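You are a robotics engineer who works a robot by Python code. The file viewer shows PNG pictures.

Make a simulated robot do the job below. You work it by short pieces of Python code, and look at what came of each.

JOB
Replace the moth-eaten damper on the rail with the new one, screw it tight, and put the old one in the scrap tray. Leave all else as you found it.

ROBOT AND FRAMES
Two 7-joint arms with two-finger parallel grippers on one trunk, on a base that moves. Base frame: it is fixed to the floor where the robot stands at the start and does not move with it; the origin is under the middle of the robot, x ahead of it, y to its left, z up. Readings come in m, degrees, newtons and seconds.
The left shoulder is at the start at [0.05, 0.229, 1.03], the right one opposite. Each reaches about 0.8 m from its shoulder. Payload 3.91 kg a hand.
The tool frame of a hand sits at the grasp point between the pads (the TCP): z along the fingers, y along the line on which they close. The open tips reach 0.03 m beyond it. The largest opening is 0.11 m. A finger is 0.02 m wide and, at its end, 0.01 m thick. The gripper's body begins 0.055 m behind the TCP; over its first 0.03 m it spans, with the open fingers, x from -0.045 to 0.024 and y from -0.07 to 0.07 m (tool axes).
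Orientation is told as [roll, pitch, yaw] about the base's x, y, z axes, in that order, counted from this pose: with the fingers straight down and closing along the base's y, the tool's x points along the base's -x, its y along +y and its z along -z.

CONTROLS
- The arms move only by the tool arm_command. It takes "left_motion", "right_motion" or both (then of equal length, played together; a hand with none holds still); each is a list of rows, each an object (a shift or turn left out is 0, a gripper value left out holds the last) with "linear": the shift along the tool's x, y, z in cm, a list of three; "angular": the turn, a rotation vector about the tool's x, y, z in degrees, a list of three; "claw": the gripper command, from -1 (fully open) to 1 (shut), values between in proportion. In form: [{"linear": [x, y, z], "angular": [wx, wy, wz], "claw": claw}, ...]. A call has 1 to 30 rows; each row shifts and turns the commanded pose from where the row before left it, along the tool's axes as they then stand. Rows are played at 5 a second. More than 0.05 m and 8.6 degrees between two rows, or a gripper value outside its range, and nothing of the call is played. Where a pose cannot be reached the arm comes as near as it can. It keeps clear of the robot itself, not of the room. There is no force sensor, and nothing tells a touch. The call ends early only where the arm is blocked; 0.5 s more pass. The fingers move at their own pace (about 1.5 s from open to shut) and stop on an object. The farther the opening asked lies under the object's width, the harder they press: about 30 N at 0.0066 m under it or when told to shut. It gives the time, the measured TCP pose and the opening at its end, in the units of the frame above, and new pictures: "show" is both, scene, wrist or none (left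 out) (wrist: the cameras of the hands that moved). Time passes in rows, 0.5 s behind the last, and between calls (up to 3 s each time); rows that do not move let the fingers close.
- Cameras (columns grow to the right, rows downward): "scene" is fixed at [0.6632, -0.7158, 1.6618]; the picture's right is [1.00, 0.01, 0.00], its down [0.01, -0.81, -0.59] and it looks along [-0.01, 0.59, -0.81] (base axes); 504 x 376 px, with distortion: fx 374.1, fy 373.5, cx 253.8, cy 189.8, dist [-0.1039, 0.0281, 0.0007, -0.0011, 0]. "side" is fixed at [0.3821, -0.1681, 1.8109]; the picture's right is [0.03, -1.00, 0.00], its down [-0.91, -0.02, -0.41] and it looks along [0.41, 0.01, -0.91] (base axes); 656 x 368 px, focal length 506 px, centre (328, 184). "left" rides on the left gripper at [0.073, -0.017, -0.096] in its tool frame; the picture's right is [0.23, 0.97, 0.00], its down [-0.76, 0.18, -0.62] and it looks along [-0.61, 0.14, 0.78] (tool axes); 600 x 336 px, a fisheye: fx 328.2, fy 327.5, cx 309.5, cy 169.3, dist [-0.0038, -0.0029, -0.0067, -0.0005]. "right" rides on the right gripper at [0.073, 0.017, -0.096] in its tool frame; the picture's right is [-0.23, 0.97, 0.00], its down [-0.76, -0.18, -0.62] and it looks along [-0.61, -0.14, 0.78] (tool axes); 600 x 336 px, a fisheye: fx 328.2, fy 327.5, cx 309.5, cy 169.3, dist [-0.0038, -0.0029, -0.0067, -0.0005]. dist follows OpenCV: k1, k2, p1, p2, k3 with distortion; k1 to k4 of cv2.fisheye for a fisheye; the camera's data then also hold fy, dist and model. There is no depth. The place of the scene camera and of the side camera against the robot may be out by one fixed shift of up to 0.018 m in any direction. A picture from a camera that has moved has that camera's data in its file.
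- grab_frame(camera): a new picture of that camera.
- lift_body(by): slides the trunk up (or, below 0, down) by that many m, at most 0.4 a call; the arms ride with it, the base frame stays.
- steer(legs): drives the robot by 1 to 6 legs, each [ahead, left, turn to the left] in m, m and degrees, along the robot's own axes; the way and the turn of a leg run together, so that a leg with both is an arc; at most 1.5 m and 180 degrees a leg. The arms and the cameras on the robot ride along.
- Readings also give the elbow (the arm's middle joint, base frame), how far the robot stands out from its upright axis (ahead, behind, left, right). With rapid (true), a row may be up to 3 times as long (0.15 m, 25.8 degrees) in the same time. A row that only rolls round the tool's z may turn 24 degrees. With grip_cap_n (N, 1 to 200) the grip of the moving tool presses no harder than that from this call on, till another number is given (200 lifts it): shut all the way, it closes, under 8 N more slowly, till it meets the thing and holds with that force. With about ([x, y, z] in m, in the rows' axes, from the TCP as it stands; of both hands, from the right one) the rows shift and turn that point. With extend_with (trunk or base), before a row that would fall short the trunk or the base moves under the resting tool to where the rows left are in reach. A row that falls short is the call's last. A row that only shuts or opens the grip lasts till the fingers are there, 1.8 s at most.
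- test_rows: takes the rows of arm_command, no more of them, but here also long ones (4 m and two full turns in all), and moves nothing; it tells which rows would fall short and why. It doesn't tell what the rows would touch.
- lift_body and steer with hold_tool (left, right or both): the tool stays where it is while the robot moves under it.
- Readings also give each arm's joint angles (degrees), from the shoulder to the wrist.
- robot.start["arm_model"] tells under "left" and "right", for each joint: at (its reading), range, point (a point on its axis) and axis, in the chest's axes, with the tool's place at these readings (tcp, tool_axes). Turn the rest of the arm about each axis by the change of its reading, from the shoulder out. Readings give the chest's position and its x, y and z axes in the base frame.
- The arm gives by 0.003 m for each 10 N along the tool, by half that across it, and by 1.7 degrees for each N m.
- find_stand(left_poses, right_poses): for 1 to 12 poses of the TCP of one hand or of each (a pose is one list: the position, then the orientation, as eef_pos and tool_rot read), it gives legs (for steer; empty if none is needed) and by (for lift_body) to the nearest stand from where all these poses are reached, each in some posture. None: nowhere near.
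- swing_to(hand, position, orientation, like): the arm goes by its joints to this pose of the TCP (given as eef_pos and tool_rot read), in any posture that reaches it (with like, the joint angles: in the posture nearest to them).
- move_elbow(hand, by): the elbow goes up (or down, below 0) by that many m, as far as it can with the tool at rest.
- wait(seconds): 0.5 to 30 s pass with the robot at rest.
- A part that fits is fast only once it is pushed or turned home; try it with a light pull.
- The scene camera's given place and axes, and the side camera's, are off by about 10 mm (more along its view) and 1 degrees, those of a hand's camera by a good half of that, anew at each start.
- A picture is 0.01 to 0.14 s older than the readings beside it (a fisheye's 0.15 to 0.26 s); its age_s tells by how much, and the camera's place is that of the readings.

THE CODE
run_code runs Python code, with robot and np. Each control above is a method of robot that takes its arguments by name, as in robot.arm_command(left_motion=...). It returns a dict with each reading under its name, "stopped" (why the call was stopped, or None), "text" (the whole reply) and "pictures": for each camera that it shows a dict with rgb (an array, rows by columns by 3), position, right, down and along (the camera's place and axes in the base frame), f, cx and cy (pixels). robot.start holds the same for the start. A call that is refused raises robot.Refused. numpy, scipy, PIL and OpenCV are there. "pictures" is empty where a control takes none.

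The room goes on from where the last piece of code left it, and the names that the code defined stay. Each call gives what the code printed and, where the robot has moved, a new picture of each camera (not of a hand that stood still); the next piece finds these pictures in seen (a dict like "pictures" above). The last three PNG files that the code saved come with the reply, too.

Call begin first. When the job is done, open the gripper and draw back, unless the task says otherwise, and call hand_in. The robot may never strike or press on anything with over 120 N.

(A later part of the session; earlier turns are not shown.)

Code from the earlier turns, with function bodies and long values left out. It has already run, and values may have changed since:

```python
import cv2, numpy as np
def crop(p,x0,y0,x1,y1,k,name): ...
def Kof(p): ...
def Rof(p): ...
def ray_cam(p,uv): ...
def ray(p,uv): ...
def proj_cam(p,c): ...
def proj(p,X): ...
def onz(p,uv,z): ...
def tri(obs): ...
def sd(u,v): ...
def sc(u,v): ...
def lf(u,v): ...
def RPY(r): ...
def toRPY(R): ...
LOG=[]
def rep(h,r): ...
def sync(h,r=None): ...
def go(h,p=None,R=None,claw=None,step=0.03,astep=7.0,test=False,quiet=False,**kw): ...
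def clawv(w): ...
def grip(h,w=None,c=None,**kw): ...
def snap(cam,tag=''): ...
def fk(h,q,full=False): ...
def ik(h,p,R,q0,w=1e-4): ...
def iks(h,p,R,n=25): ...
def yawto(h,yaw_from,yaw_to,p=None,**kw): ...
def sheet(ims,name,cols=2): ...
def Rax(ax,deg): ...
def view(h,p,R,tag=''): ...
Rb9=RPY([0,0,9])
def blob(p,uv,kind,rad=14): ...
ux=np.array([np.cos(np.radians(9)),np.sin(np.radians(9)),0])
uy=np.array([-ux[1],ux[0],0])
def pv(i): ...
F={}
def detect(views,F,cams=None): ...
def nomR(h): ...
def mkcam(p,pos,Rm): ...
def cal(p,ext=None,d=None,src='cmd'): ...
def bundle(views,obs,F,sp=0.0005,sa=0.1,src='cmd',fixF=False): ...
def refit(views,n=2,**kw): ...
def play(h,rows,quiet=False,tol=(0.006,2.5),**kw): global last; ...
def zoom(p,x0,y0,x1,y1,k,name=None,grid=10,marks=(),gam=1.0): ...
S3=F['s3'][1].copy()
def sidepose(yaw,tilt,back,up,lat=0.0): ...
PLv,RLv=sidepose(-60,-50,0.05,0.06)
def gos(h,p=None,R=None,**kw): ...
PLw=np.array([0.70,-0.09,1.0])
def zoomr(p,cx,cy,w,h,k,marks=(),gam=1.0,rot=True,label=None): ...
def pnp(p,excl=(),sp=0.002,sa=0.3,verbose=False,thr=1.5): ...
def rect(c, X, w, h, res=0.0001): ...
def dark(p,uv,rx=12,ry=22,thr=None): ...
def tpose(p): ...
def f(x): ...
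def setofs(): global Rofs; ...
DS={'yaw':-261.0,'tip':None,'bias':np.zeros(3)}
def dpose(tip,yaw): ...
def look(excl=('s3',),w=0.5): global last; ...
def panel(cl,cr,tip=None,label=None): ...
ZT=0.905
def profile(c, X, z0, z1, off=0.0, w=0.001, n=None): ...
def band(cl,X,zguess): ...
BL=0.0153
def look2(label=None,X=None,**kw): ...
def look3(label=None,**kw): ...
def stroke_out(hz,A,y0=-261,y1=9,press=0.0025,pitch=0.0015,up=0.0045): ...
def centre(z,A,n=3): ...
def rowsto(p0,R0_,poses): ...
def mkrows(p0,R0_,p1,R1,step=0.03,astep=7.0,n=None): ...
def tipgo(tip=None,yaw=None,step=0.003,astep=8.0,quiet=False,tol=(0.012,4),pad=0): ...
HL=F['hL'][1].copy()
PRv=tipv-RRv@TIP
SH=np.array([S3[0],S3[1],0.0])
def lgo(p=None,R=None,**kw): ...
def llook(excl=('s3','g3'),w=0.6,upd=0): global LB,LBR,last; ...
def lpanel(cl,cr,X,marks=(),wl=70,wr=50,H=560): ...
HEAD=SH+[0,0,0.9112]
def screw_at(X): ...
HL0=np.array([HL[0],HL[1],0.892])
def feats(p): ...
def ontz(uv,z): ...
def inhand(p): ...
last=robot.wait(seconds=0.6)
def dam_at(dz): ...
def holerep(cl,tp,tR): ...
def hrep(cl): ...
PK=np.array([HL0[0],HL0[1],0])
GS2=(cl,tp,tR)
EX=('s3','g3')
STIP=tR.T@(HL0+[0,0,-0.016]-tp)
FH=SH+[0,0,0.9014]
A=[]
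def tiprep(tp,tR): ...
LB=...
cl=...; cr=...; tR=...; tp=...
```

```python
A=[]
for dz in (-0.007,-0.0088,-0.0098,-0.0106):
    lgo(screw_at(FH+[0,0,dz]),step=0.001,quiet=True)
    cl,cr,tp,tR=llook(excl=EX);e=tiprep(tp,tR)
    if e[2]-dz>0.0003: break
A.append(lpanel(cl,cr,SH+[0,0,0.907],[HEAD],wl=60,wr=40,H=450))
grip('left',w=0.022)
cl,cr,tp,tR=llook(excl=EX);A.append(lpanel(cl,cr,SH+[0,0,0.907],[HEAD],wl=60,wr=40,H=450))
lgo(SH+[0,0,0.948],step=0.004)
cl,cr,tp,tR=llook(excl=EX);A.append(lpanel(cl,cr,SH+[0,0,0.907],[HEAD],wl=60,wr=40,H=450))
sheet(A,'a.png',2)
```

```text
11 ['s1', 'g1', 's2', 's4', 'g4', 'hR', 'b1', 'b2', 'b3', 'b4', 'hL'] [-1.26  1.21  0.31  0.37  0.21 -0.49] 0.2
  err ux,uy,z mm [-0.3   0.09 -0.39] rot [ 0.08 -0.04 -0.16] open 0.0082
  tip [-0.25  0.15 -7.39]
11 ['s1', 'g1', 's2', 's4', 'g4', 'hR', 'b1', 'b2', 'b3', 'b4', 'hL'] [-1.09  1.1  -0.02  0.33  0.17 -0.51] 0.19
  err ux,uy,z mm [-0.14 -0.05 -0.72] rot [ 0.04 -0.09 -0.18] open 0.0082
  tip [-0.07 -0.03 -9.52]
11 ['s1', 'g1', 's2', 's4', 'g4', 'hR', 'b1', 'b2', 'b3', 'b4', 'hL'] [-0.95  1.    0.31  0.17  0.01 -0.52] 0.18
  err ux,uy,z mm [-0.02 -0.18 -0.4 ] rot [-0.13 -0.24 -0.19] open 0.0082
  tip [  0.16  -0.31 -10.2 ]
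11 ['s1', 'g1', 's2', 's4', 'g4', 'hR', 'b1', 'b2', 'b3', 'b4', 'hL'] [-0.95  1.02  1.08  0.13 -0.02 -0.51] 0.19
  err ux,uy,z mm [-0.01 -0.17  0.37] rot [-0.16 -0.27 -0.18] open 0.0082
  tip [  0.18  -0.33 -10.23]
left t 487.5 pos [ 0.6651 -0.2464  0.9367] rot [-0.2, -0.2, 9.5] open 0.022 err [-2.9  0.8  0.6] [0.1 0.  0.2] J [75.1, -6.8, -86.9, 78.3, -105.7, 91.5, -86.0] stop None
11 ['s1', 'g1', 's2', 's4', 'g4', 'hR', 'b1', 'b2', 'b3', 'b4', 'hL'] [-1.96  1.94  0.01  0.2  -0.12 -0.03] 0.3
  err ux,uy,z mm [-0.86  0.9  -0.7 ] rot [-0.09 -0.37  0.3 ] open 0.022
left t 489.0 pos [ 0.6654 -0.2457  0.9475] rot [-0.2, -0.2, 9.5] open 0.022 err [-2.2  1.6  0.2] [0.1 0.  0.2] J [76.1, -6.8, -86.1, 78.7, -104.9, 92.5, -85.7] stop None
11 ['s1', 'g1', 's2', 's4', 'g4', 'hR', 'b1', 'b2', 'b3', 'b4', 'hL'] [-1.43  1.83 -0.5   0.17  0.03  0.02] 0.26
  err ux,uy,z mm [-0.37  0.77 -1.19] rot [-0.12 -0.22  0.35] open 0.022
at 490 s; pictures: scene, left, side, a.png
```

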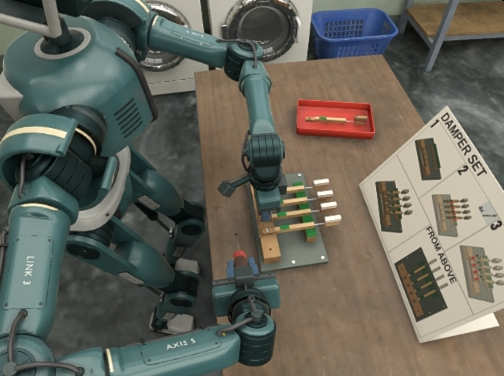

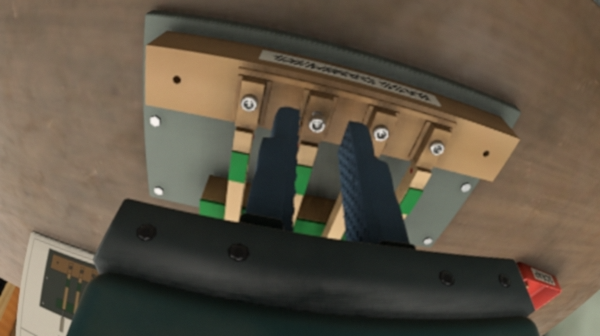

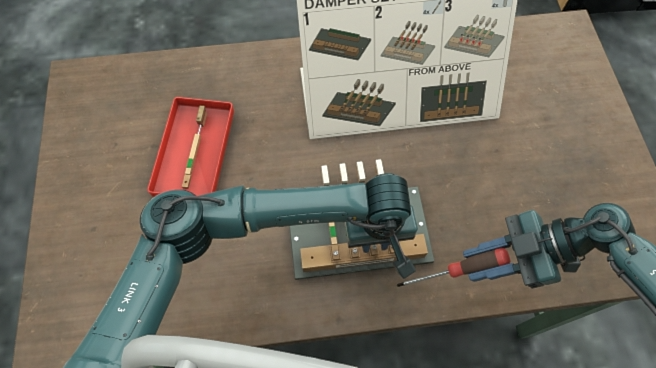

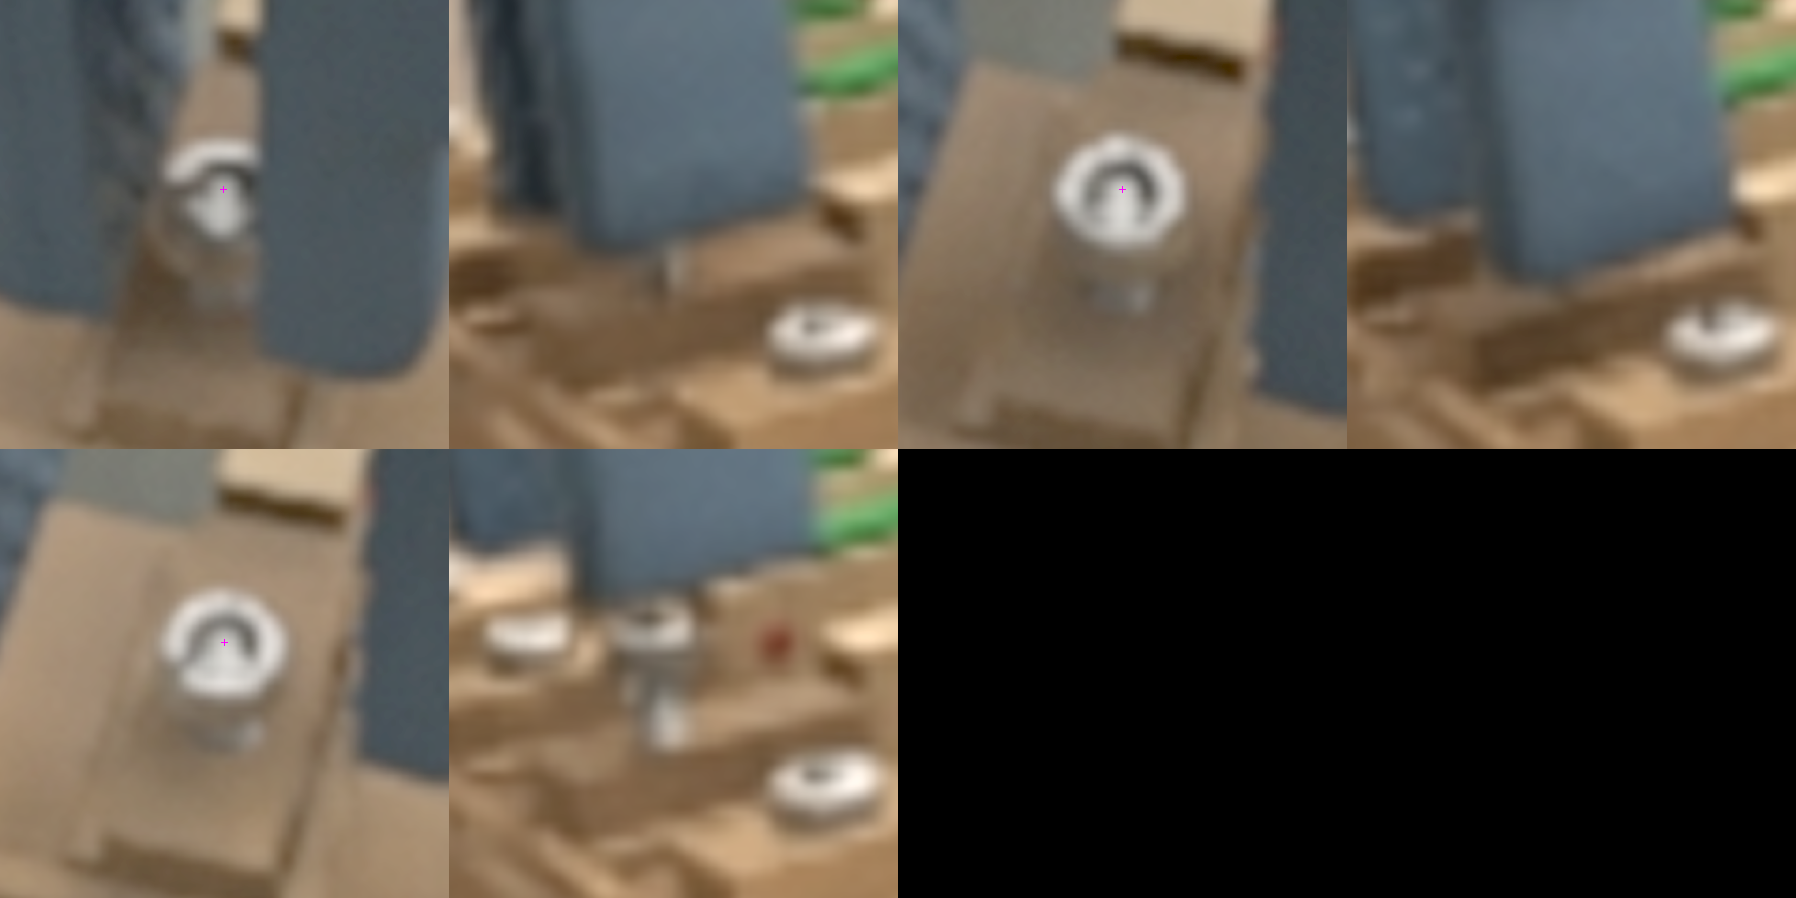

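```python
lgo(SH+[0,0,0.96],step=0.006,claw=clawv(0.05))
A=[]
for tl,dx,dy in ((20,0.02,0.015),(28,0.012,0.02)):
    lgo(SH+ux*dx+uy*dy+[0,0,0.957],Rb9@Rax([0,1,0],tl),step=0.01,astep=5)
    cl,cr,tp,tR=llook(excl=EX)
    A.append(rect(cl,HEAD,0.016,0.016,0.00004));A.append(rect(cl,F['s2'][1]+[0,0,0.001],0.016,0.016,0.00004))
sheet(A,'a.png',4)
```

```text
left t 490.3 pos [ 0.6649 -0.2456  0.9591] rot [-0.2, -0.2, 9.2] open 0.0503 err [-2.8  1.7 -0.2] [ 0.1  0.  -0.1] J [77.2, -6.8, -85.2, 79.1, -103.9, 93.5, -85.8] stop None
left t 491.6 pos [ 0.6825 -0.2278  0.9562] rot [-0.1, 19.9, 9.0] open 0.0503 err [-2.6  1.5 -0.1] [ 0.2  0.1 -0.3] J [73.6, -6.6, -78.1, 64.0, -91.2, 98.7, -100.6] stop None
8 ['s1', 's2', 'g2', 's4', 'hR', 'b2', 'b4', 'hL'] [-2.94  1.4  -0.27  0.12 -0.09 -0.38] 0.09
  err ux,uy,z mm [-1.87  0.55 -0.99] rot [-0.17 -0.34 -0.05] open 0.0503
left t 493.1 pos [ 0.6737 -0.2234  0.9558] rot [-0.2, 28.2, 9.0] open 0.0503 err [-2.7  2.3 -0.5] [ 0.1  0.4 -0.2] J [71.8, -6.9, -76.1, 59.9, -86.2, 101.6, -103.2] stop None
7 ['s2', 'g2', 's4', 'hR', 'b2', 'b4', 'hL'] [-2.13  1.88 -0.73 -0.01  0.08 -0.37] 0.39
  err ux,uy,z mm [-0.99  0.85 -1.42] rot [-0.3  -0.18 -0.04] open 0.0503
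at 494 s; pictures: scene, left, side, a.png
```

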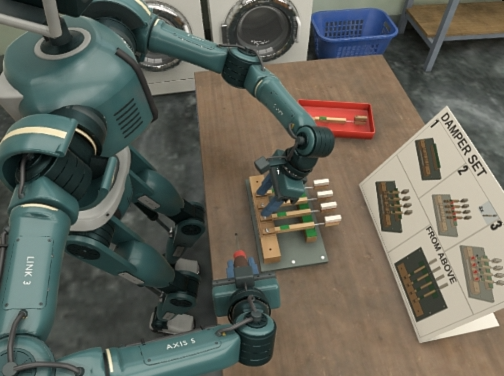

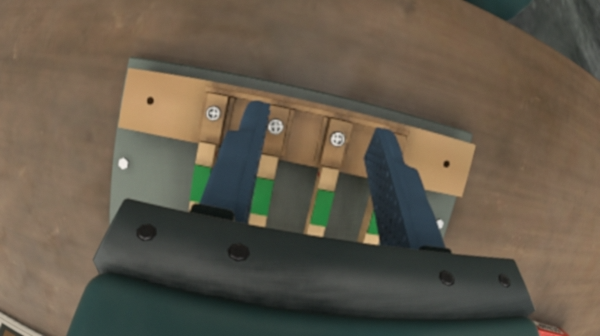

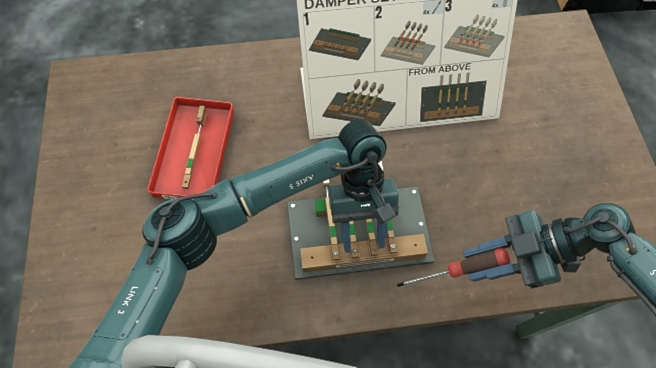

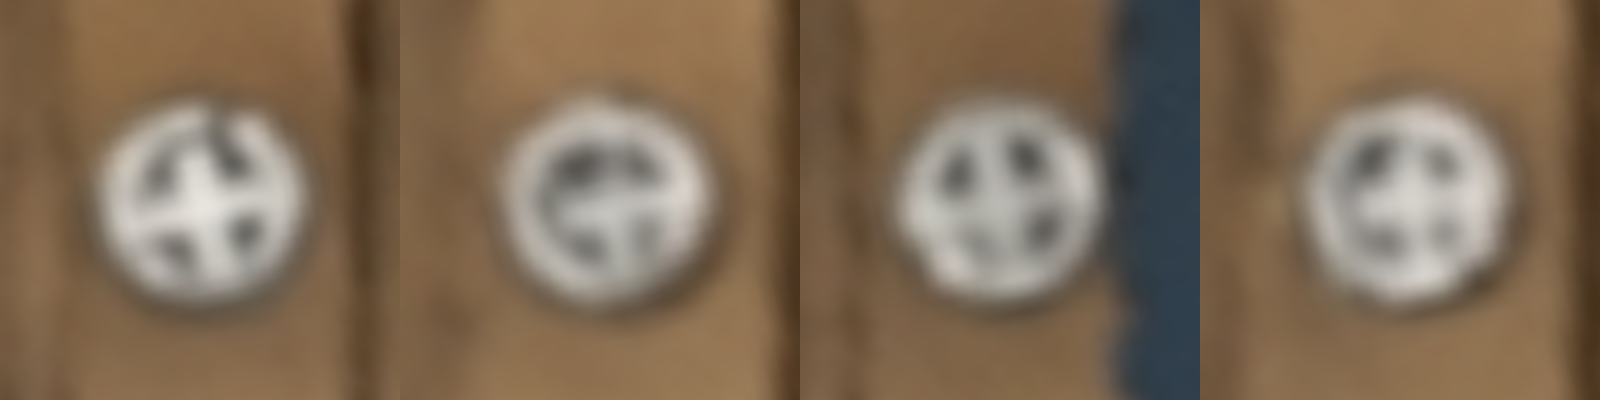

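```python
gos('left',SH+ux*0.02+[0,0,1.0],Rb9,step=0.015)
gos('left',[0.68,-0.11,1.0],Rb9,claw=-1,grip_cap_n=200)
gos('left',PLw,RLv)
gos('right',PRv-uy*0.03+[0,0,0.06],step=0.02)
p_,R_=dpose([S3[0]-0.03,S3[1]-0.20,ZT+0.06],-261)
gos('right',p_,R_,step=0.02,astep=6)
DS['yaw']=-261.0
tipgo([S3[0],S3[1],ZT+0.05],9,step=0.02)
tipgo([S3[0],S3[1],ZT+0.02],step=0.01)
gos('left',PLv,step=0.02)
A=[];tip,zb,im=look3('start');A.append(im)
hz=ZT+0.0062
tipgo([S3[0],S3[1],hz+0.0045]);centre(hz+0.0045,A);sheet(A,'a.png',2);print(DS)
```

```text
left t 494.9 pos [ 0.6847 -0.2421  1.0003] rot [0.1, 0.2, 8.8] open 0.0503 err [-1.7  0.9  0.3] [ 0.1  0.2 -0.2] J [81.6, -7.1, -81.8, 76.0, -100.2, 97.0, -89.2] stop None
left t 496.5 pos [ 0.6782 -0.108   0.9995] rot [0.1, 0.0, 8.8] open 0.1099 err [-1.8  2.  -0.5] [ 0.1  0.  -0.2] J [78.8, 17.6, -79.6, 101.4, -99.2, 98.8, -89.0] stop None
left t 499.4 pos [ 0.6986 -0.0886  1.0009] rot [0.3, -49.8, -60.4] open 0.1099 err [-1.4  1.4  0.9] [ 0.3 -0.1 -0.2] J [70.5, 47.5, -84.5, 124.0, -124.0, 42.6, -156.3] stop None
right t 500.8 pos [ 0.6253 -0.451   1.0537] rot [0.2, -55.0, 98.5] open 0.029 err [2.  0.7 0.4] [-0.   0.1 -0.3] J [117.1, 86.8, -124.7, 101.3, -34.5, 81.4, 86.6] stop None
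right t 503.7 pos [ 0.6365 -0.4451  1.13  ] rot [0.2, 0.5, 98.8] open 0.029 err [ 1.5  1.1 -0.4] [ 0.1  0.2 -0.2] J [130.3, 71.8, -112.2, 117.5, -72.1, 99.4, 125.8] stop None
right t 511.4 pos [ 0.6658 -0.2466  1.1194] rot [0.0, 0.5, 8.9] open 0.029 err [ 0.8 -0.5 -0.9] [ 0.  -0.1 -0.1] J [105.7, 38.4, -87.8, 111.2, -73.6, 96.7, -115.1] stop None
right t 512.4 pos [ 0.6667 -0.2467  1.0896] rot [0.0, 0.5, 8.8] open 0.029 err [ 1.7 -0.5 -0.7] [ 0.  -0.1 -0.2] J [103.1, 39.1, -90.5, 113.2, -77.1, 93.2, -114.5] stop None
left t 514.3 pos [ 0.6395 -0.2015  0.9635] rot [0.3, -49.7, -60.0] open 0.1099 err [-2.2  1.3 -0.3] [ 0.4 -0.   0.2] J [60.9, 25.6, -86.3, 122.8, -148.7, 56.7, -137.0] stop None
tip-S3 mm [-0.84  0.35 20.71] cmd [ 0.    0.   21.21] yaw 9 rot err [ 0.19 -0.02 -0.11]
   band tip z - ZT: 19.20
right t 516.0 pos [ 0.6661 -0.2459  1.0796] rot [0.1, 0.5, 8.8] open 0.029 err [ 1.1  0.3 -1.4] [ 0.1 -0.1 -0.2] J [102.1, 39.1, -91.1, 113.5, -78.3, 92.4, -114.4] stop None
tip-S3 mm [-0.89  0.58 11.6 ] cmd [ 0.    0.   11.91] yaw 9 rot err [ 0.15  0.21 -0.01]
   band tip z - ZT: 9.69
tip-S3 mm [ 0.45  0.51 11.99] cmd [ 0.    0.   11.91] yaw 9 rot err [ 0.16  0.18 -0.03]
   band tip z - ZT: 10.28
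tip-S3 mm [ 0.38  0.49 11.69] cmd [ 0.    0.   11.91] yaw 9 rot err [ 0.11  0.09 -0.04]
   band tip z - ZT: 10.13
{'yaw': 9, 'tip': array([ 0.6667, -0.2461,  0.9157]), 'bias': array([ 0.0017,  0.0012, -0.001 ])}
at 519 s; pictures: scene, right, left, side, a.png
```

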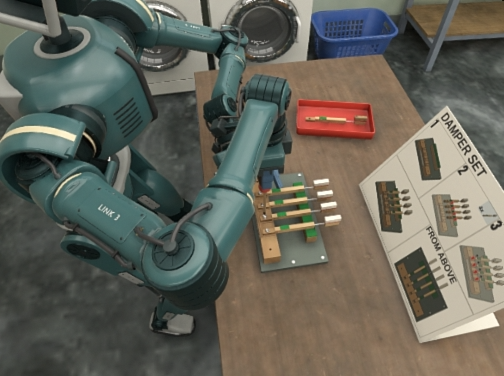

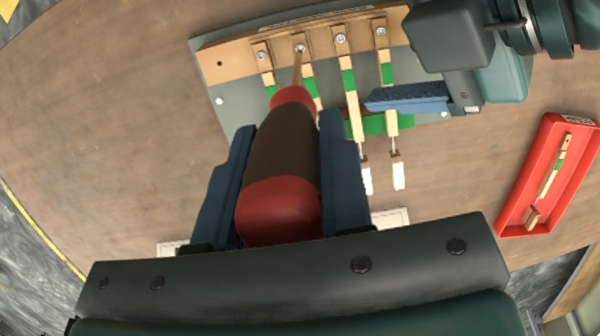

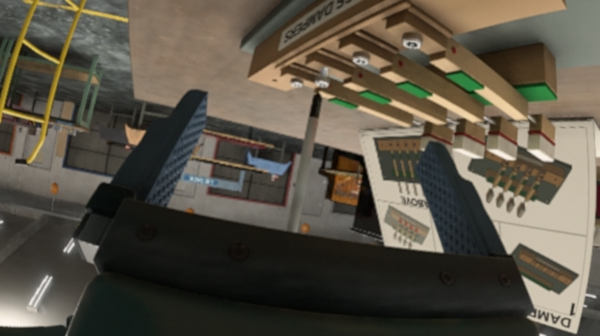

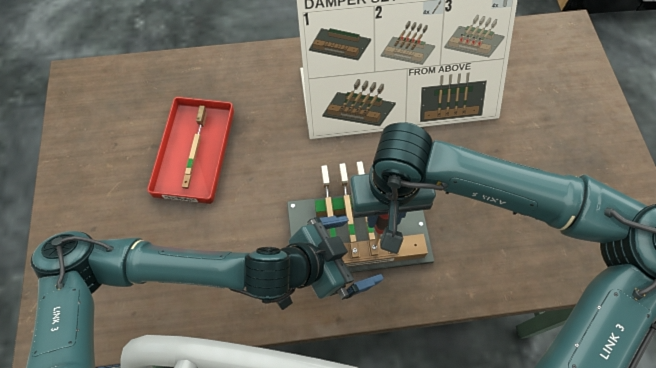

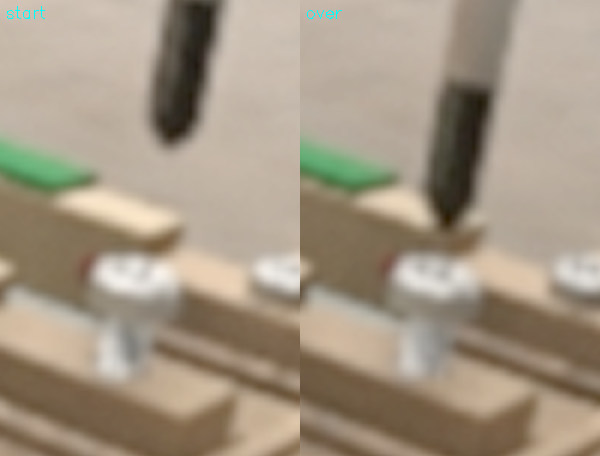

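```python
def look3(label=None,**kw):
    tip,cl,cr=look(excl=('s3','g3'),**kw)
    zb=band(cl,tip,tip[2]+BL)-BL;print('   band tip z - ZT: %.2f'%((zb-ZT)*1000))
    u=proj(cl,S3+[0,0,0.012])
    return tip,zb,zoomr(cl,u[0],u[1],50,76,6,gam=0.6,label=label)
A=[]
tipgo([S3[0],S3[1],hz-0.0036-0.0025],step=0.0015,quiet=True)
tip,zb,im=look3('in');A.append(im)
for k,y in enumerate((-81,-171,-261)):
    tipgo([S3[0],S3[1],hz-0.0036-0.0025-0.0004*(k+1)],y,astep=6,quiet=True)
    tip,zb,im=look3(y);A.append(im)
sheet(A,'a.png',4);rep('right',last)
```

```text
tip-S3 mm [0.09 0.08 4.07] cmd [0.   0.   1.31] yaw 9 rot err [ 0.09 -0.15 -0.2 ]
   band tip z - ZT: 2.66
tip-S3 mm [-0.08 -0.19  3.68] cmd [0.   0.   0.91] yaw -81 rot err [-0.26 -0.21 -0.16]
   band tip z - ZT: 2.17
tip-S3 mm [-0.21 -0.13  3.42] cmd [0.   0.   0.51] yaw -171 rot err [ 0.1  -0.1   0.17]
   band tip z - ZT: 1.91
tip-S3 mm [-0.1  -0.17  3.32] cmd [0.   0.   0.11] yaw -261 rot err [ 0.11 -0.03 -0.15]
   band tip z - ZT: 1.41
right t 532.8 pos [ 0.6655 -0.2463  1.0718] rot [-0.3, 0.7, 98.9] open 0.029 err [0.5 1.1 1.8] [-0.  -0.3 -0.1] J [117.7, 36.5, -110.6, 114.2, -71.4, 78.9, 152.8] stop None
at 533 s; pictures: scene, right, side, a.png
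```

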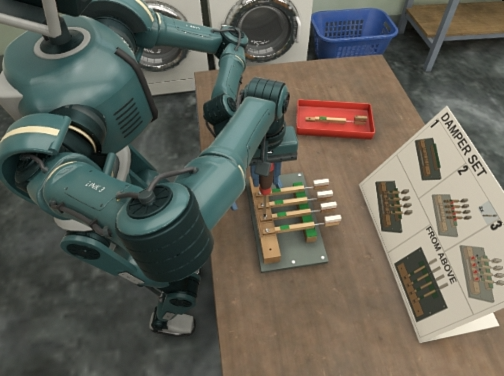

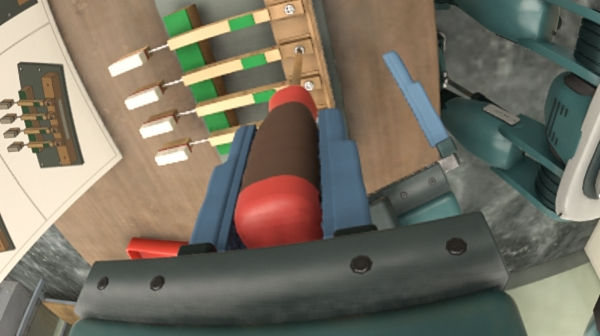

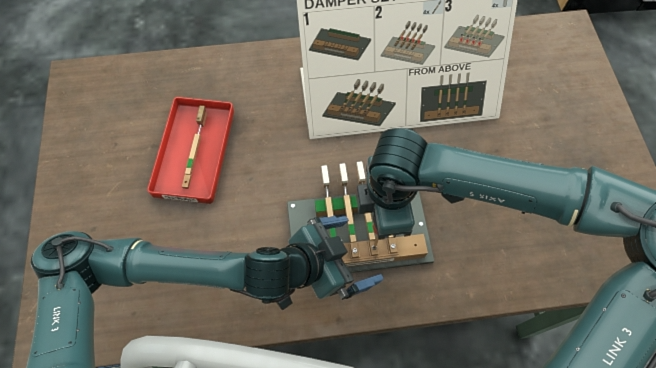

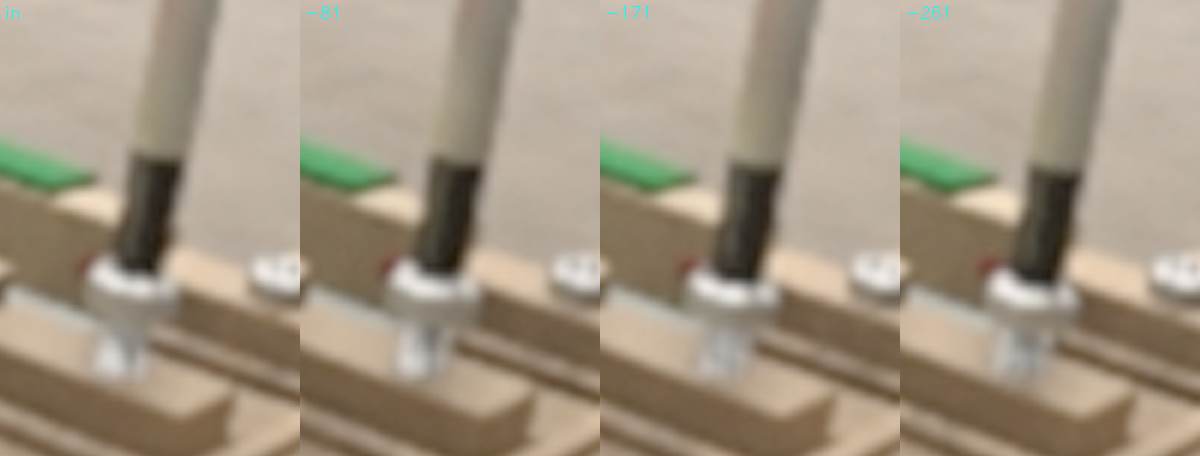

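```python
def reseat(hz,A,y0=9,press=0.0025,up=0.0045):
    tipgo([S3[0],S3[1],hz+up],step=0.002,quiet=True)
    tipgo([S3[0],S3[1],hz+up],y0,quiet=True)
    centre(hz+up,A,n=2)
    tipgo([S3[0],S3[1],hz-0.0036-press],step=0.0015,quiet=True)
    tip,zb,im=look3('in');A.append(im);return zb
def stroke_in(hz,A,y0=9,y1=-261,press=0.0025):
    zb=reseat(hz,A,y0,press)
    if zb-(hz-0.0036)>0.001: print('not seated');return None
    tipgo([S3[0],S3[1],hz-0.0036-press+0.0016*(y1-y0)/360],y1,astep=7,quiet=True)
    tip,zb,im=look3('turned');A.append(im)
    print('== head rise',round((zb+0.0036-ZT)*1000,2))
    return zb+0.0036
hz=ZT+0.00141+0.0036;A=[]
for i in range(3):
    h2=stroke_in(hz,A)
    if h2 is None: break
    hz=h2
sheet(A,'a.png',6);rep('right',last)
```

```text
tip-S3 mm [-0.71  0.23 11.52] cmd [ 0.    0.   10.72] yaw 9 rot err [ 0.18  0.25 -0.1 ]
   band tip z - ZT: 9.71
tip-S3 mm [ 0.34 -0.76 10.88] cmd [ 0.    0.   10.72] yaw 9 rot err [ 0.18  0.15 -0.21]
   band tip z - ZT: 9.36
tip-S3 mm [0.06 0.1  3.15] cmd [0.   0.   0.12] yaw 9 rot err [ 0.18  0.17 -0.21]
   band tip z - ZT: 1.49
tip-S3 mm [-0.05 -0.08  1.89] cmd [ 0.    0.   -1.08] yaw -261 rot err [ 0.1  -0.02 -0.12]
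   band tip z - ZT: 0.23
== head rise 3.83
tip-S3 mm [0.58 0.62 9.7 ] cmd [0.   0.   9.54] yaw 9 rot err [ 0.17  0.17 -0.06]
   band tip z - ZT: 8.14
tip-S3 mm [-0.28 -0.08  9.27] cmd [0.   0.   9.54] yaw 9 rot err [ 0.19  0.17 -0.09]
   band tip z - ZT: 7.51
tip-S3 mm [0.05 0.13 1.62] cmd [ 0.    0.   -1.06] yaw 9 rot err [ 0.19 -0.21 -0.23]
   band tip z - ZT: 0.16
tip-S3 mm [-0.07 -0.1   1.19] cmd [ 0.    0.   -2.26] yaw -261 rot err [ 0.18 -0.02 -0.4 ]
   band tip z - ZT: -1.02
== head rise 2.58
tip-S3 mm [-0.77 -0.41  7.39] cmd [0.   0.   8.29] yaw 9 rot err [-0.06  0.36  0.11]
   band tip z - ZT: 5.83
tip-S3 mm [-0.76 -0.46  8.31] cmd [0.   0.   8.29] yaw 9 rot err [0.02 0.29 0.08]
   band tip z - ZT: 6.55
tip-S3 mm [0.07 0.12 0.34] cmd [ 0.    0.   -2.31] yaw 9 rot err [-0.03 -0.06 -0.03]
   band tip z - ZT: -0.92
tip-S3 mm [-0.07 -0.11  0.18] cmd [ 0.    0.   -3.51] yaw -261 rot err [ 0.15  0.03 -0.43]
   band tip z - ZT: -2.23
== head rise 1.37
right t 599.2 pos [ 0.6674 -0.2465  1.068 ] rot [0.1, 0.9, 98.9] open 0.029 err [1.5 0.3 1.2] [-0.3  0.1 -0.1] J [110.6, 37.8, -102.9, 113.8, -75.3, 84.4, 154.4] stop None
at 599 s; pictures: scene, right, side, a.png
```

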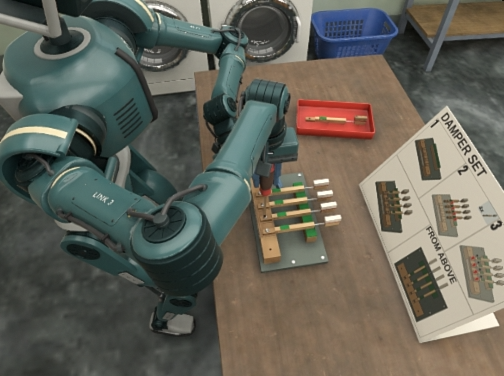

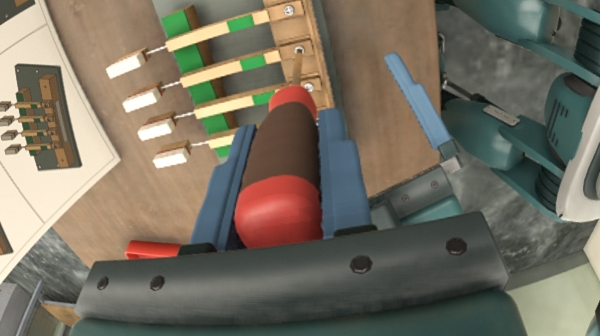

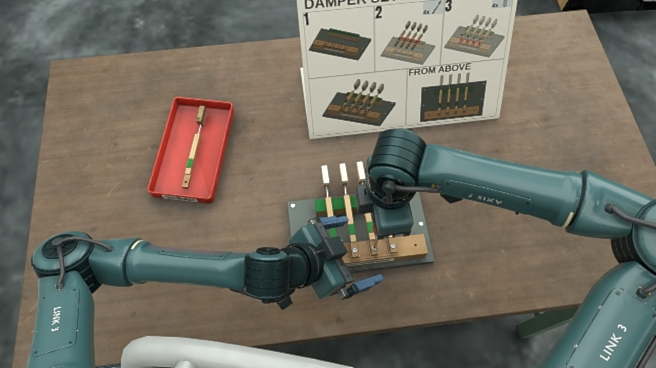

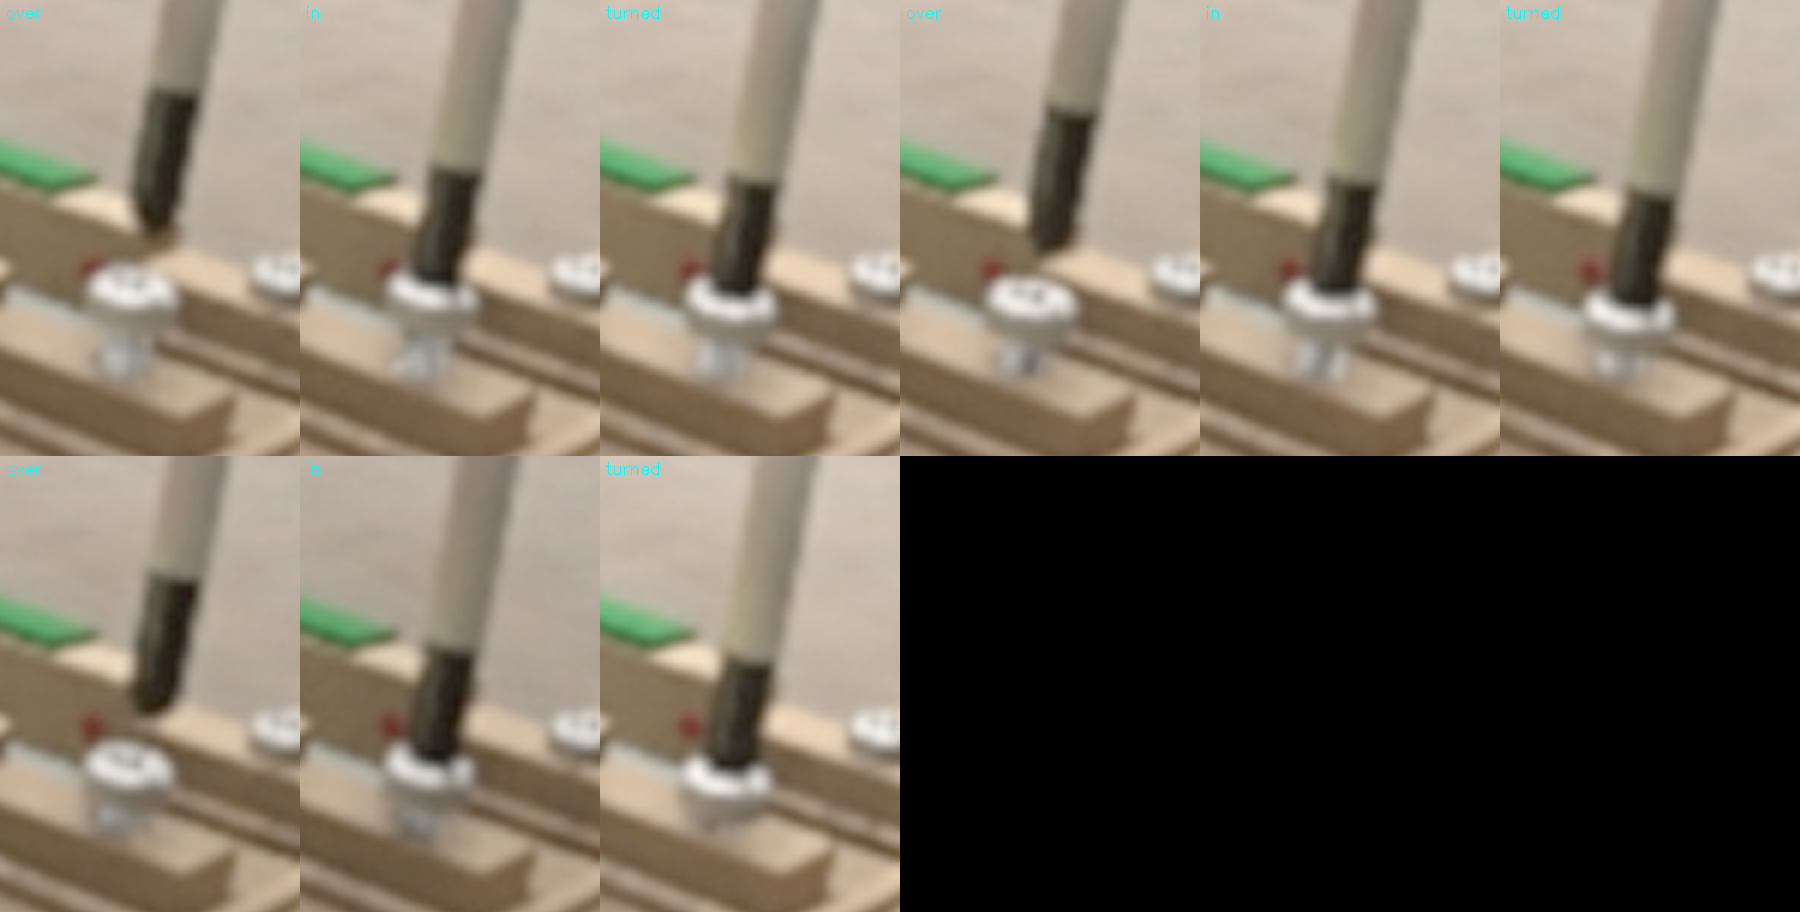

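```python
A=[]
h2=stroke_in(hz,A,y1=-171,press=0.003)
def tstep(y,z):
    tipgo([S3[0],S3[1],z],y,astep=3,quiet=True)
    tip,zb,im=look3(y)
    my=last['right_tool_rot'][2];lag=(my-y+180)%360-180
    print('   yaw lag',round(lag,2),'open',last['right_opening'])
    return zb,lag,im
hz=h2
for y in (-201,-231,-261):
    z=hz-0.0036-0.003+0.0016*(y+171)/360
    zb,lag,im=tstep(y,z);A.append(im)
    if lag>0.6 or last['right_opening']>0.0294: break
sheet(A,'a.png',6)
```

```text
tip-S3 mm [0.12 0.48 7.5 ] cmd [0.   0.   7.08] yaw 9 rot err [0.11 0.22 0.11]
   band tip z - ZT: 5.89
tip-S3 mm [ 0.07  0.12 -0.99] cmd [ 0.    0.   -4.02] yaw 9 rot err [ 0.04  0.02 -0.14]
   band tip z - ZT: -2.31
tip-S3 mm [-0.23 -0.2  -1.62] cmd [ 0.    0.   -4.82] yaw -171 rot err [-0.06 -0.   -0.18]
   band tip z - ZT: -3.08
== head rise 0.52
tip-S3 mm [-0.32 -0.02 -2.21] cmd [ 0.  0. -5.] yaw -201 rot err [-0.02  0.08  0.02]
   band tip z - ZT: -3.02
   yaw lag 0.0 open 0.029
tip-S3 mm [-0.18  0.21 -3.5 ] cmd [ 0.    0.   -5.14] yaw -231 rot err [-0.02  0.   -0.02]
   band tip z - ZT: -3.16
   yaw lag -0.1 open 0.029
tip-S3 mm [ 0.06  0.03 -1.12] cmd [ 0.    0.   -5.27] yaw -261 rot err [ 0.15  0.02 -0.57]
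   band tip z - ZT: -3.38
   yaw lag 0.0 open 0.029
at 626 s; pictures: scene, side, a.png
```

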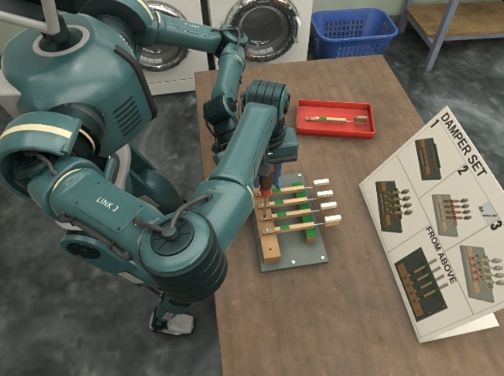

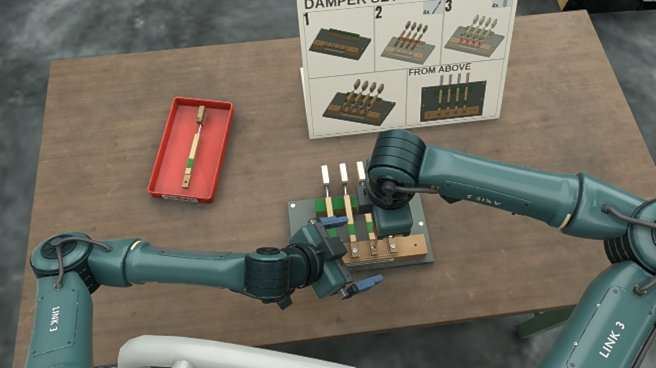

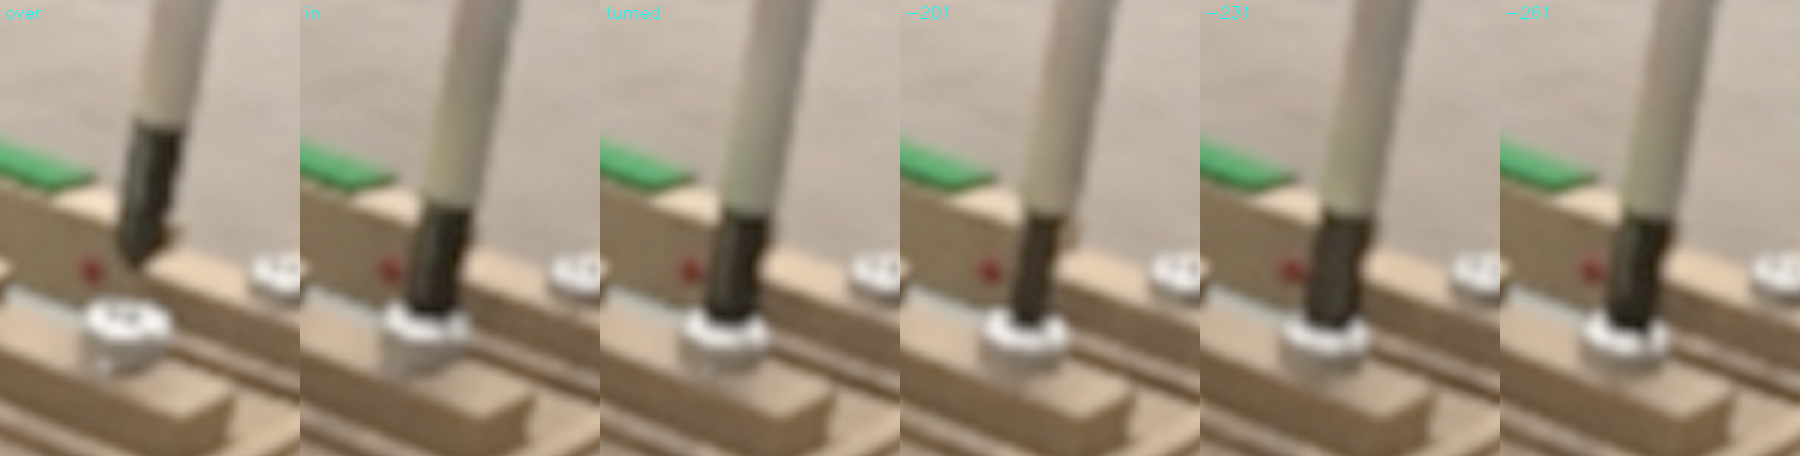

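```python
hz=ZT+0.0002;A=[]
zb0=reseat(hz,A,9,press=0.004)
RH=[LOG[-1]];zs=[zb0]
y=9
while y>-125:
    y-=10 if y<-30 else 15
    zb,lag,im=tstep(y,ZT-0.0036-0.004);A.append(im);RH.append(LOG[-1])
    if lag>0.55 or last['right_opening']>0.0293 or zb>min(zs)+0.0005: print('STOP',y);break
    zs.append(zb)
sheet(A[-6:],'a.png',6)
sheet([zoom(x,220,30,380,260,3) for x in (RH[0],RH[-2],RH[-1])],'b.png',3)
```

```text
tip-S3 mm [0.22 0.54 6.44] cmd [0.   0.   5.91] yaw 9 rot err [0.2  0.26 0.01]
   band tip z - ZT: 4.63
tip-S3 mm [0.16 0.61 6.47] cmd [0.   0.   5.91] yaw 9 rot err [ 0.2   0.27 -0.01]
   band tip z - ZT: 4.56
tip-S3 mm [ 0.1   0.11 -2.22] cmd [ 0.    0.   -6.19] yaw 9 rot err [ 0.09 -0.08 -0.18]
   band tip z - ZT: -3.38
tip-S3 mm [ 0.12  0.12 -2.43] cmd [ 0.    0.   -6.39] yaw -6 rot err [ 0.06 -0.16 -0.02]
   band tip z - ZT: -3.44
   yaw lag 0.0 open 0.029
tip-S3 mm [ 0.03  0.2  -1.82] cmd [ 0.    0.   -6.39] yaw -21 rot err [ 0.2   0.01 -0.03]
   band tip z - ZT: -3.58
   yaw lag 0.0 open 0.029
tip-S3 mm [ 0.05  0.04 -2.19] cmd [ 0.    0.   -6.39] yaw -36 rot err [ 0.03 -0.03 -0.08]
   band tip z - ZT: -3.65
   yaw lag -0.4 open 0.029
tip-S3 mm [ 0.15 -0.02 -1.57] cmd [ 0.    0.   -6.39] yaw -46 rot err [-0.18  0.23  0.23]
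   band tip z - ZT: -3.73
   yaw lag 0.0 open 0.029
tip-S3 mm [ 0.12  0.01 -2.58] cmd [ 0.    0.   -6.39] yaw -56 rot err [-0.08 -0.11 -0.1 ]
   band tip z - ZT: -3.79
   yaw lag -0.1 open 0.029
tip-S3 mm [ 0.21  0.46 -1.47] cmd [ 0.    0.   -6.39] yaw -66 rot err [-0.03 -0.13 -0.06]
   band tip z - ZT: -3.73
   yaw lag 0.1 open 0.029
tip-S3 mm [ 0.22 -0.22 -3.25] cmd [ 0.    0.   -6.39] yaw -76 rot err [-0.15 -0.32 -0.03]
   band tip z - ZT: -3.91
   yaw lag 0.1 open 0.029
tip-S3 mm [ 0.06 -0.08 -2.14] cmd [ 0.    0.   -6.39] yaw -86 rot err [-0.17 -0.18  0.18]
   band tip z - ZT: -3.90
   yaw lag 0.2 open 0.029
tip-S3 mm [ 0.   -0.06 -2.26] cmd [ 0.    0.   -6.39] yaw -96 rot err [-0.12 -0.14  0.22]
   band tip z - ZT: -3.82
   yaw lag 0.4 open 0.029
tip-S3 mm [-0.16 -0.37 -2.75] cmd [ 0.    0.   -6.39] yaw -106 rot err [-0.12 -0.16  0.16]
   band tip z - ZT: -3.81
   yaw lag 0.1 open 0.029
tip-S3 mm [-0.03 -0.11 -2.63] cmd [ 0.    0.   -6.39] yaw -116 rot err [-0.17 -0.08  0.03]
   band tip z - ZT: -3.89
   yaw lag 0.2 open 0.029
tip-S3 mm [ 0.04  0.03 -1.67] cmd [ 0.    0.   -6.39] yaw -126 rot err [-0.08 -0.13  0.21]
   band tip z - ZT: -3.78
   yaw lag 0.3 open 0.029
at 659 s; pictures: scene, right, side, a.png, b.png
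```

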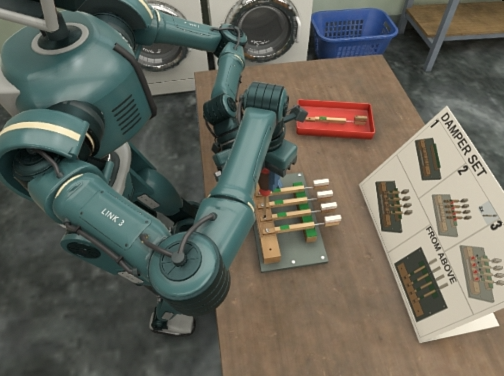

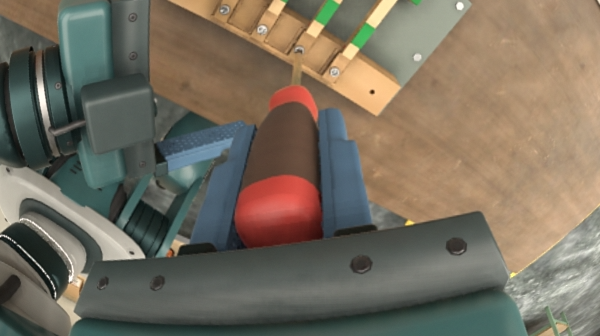

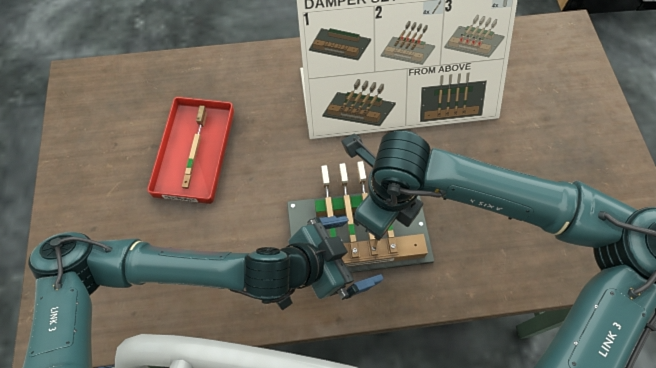

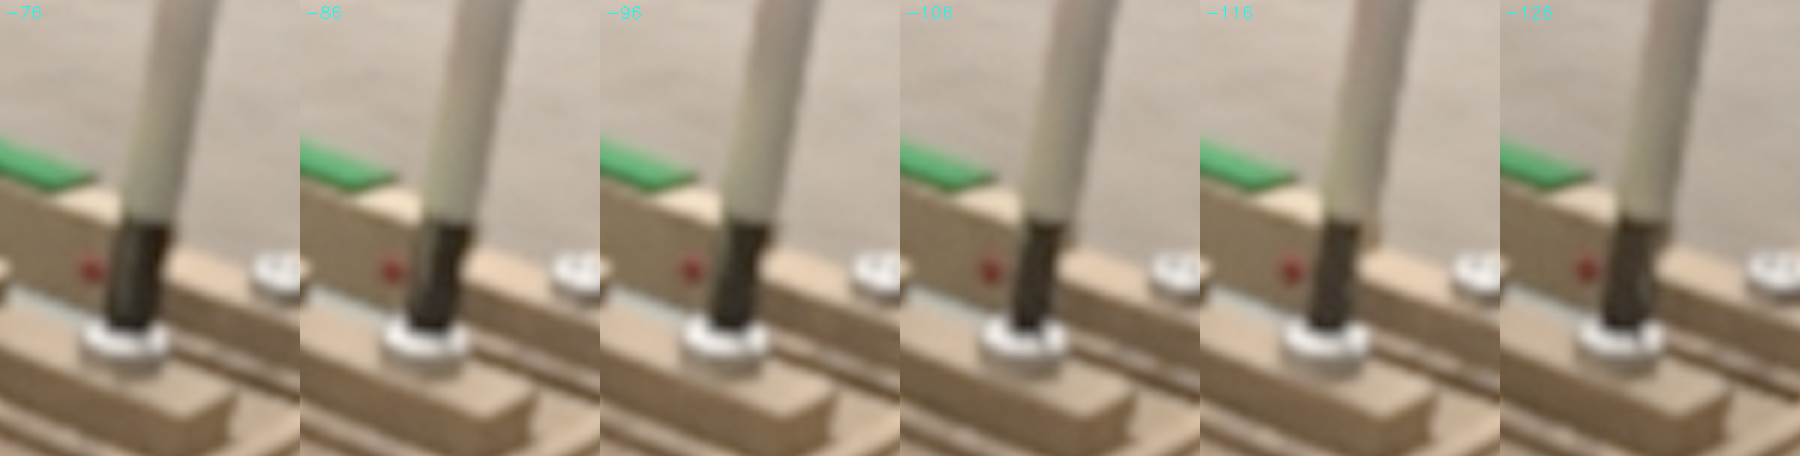

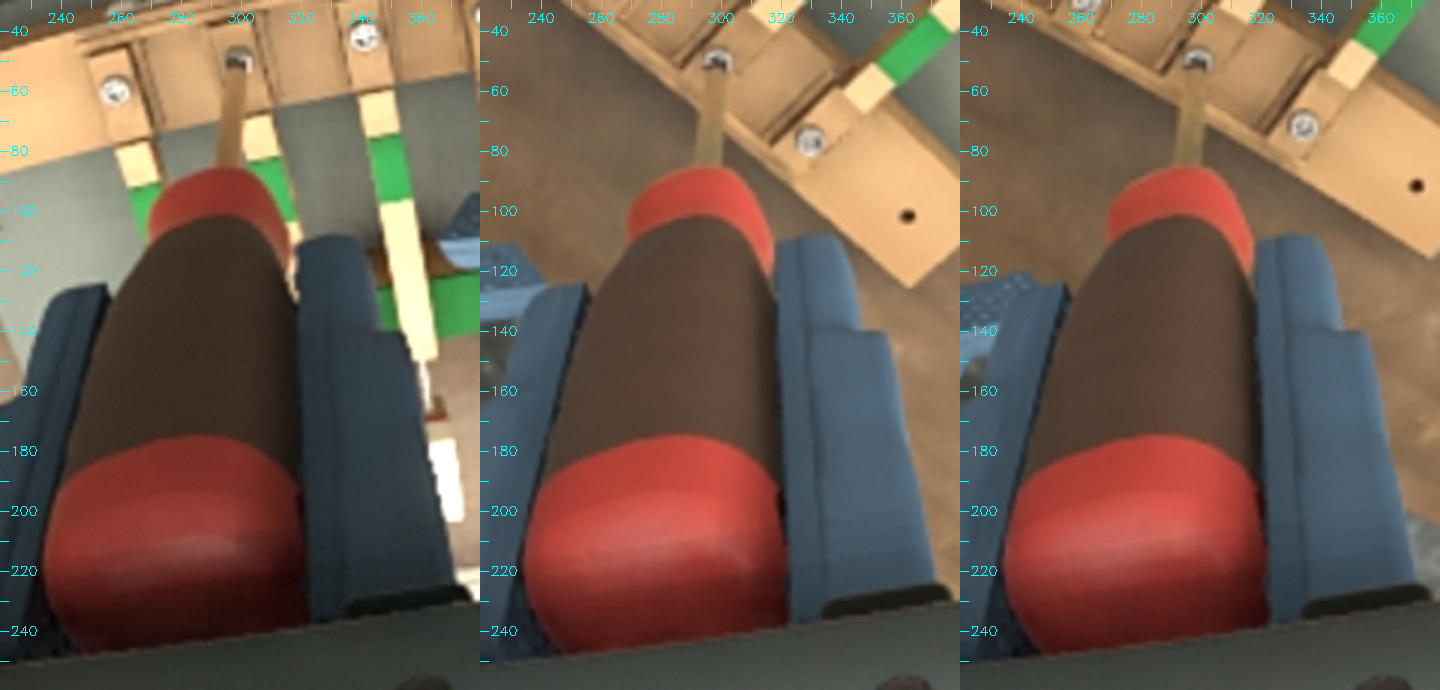

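```python
A=[]
for i in range(5):
    y-=7
    zb,lag,im=tstep(y,ZT-0.0036-0.004);A.append(im);RH.append(LOG[-1])
    if lag>0.6 or last['right_opening']>0.0292 or zb>min(zs)+0.0004: print('STOP',y);break
    zs.append(zb)
def redm(p):
    im=p['rgb'].astype(np.float32);return np.clip(((im[...,0]-im[...,1])/(im[...,0]+10)-0.33)/0.2,0,1)
def twist(p):
    m=redm(p);o=[]
    for x0 in (250,265,300,310):
        col=m[165:200,x0-2:x0+3].mean(1);o.append(round(float(200-col.sum()),2))
    return o
for p in RH: print(round(np.degrees(np.arctan2(-p['cmd']['right'][1][1,0],-p['cmd']['right'][1][0,0]))),twist(p))
sheet(A,'a.png',5)
```

```text
tip-S3 mm [ 0.03 -0.07 -1.84] cmd [ 0.    0.   -6.39] yaw -133 rot err [-0.11 -0.05  0.27]
   band tip z - ZT: -3.85
   yaw lag 0.3 open 0.029
tip-S3 mm [ 0.12 -0.06 -1.55] cmd [ 0.    0.   -6.39] yaw -140 rot err [-0.04 -0.08  0.46]
   band tip z - ZT: -3.91
   yaw lag 0.4 open 0.029
tip-S3 mm [ 0.1  -0.05 -1.57] cmd [ 0.    0.   -6.39] yaw -147 rot err [ 0.03 -0.25  0.73]
   band tip z - ZT: -3.93
   yaw lag 0.7 open 0.029
STOP -147
9 [184.77, 178.97, 177.34, 182.92]
-6 [184.99, 178.95, 177.3, 182.88]
-21 [184.93, 178.95, 177.31, 182.85]
-36 [184.88, 179.03, 177.31, 182.88]
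-46 [184.79, 178.98, 177.37, 182.59]
-56 [184.8, 178.83, 177.23, 182.55]
-66 [184.79, 178.89, 177.24, 182.52]
-76 [184.74, 178.83, 177.19, 182.64]
-86 [184.74, 178.85, 177.18, 182.71]
-96 [184.66, 178.78, 177.17, 182.63]
-106 [184.66, 178.74, 177.09, 182.46]
-116 [184.54, 178.79, 177.11, 182.46]
-126 [184.51, 178.68, 177.12, 182.42]
-133 [184.5, 178.69, 177.07, 182.37]
-140 [184.54, 178.71, 177.12, 182.32]
-147 [184.48, 178.71, 177.11, 182.37]
at 663 s; pictures: scene, right, side, a.png
```

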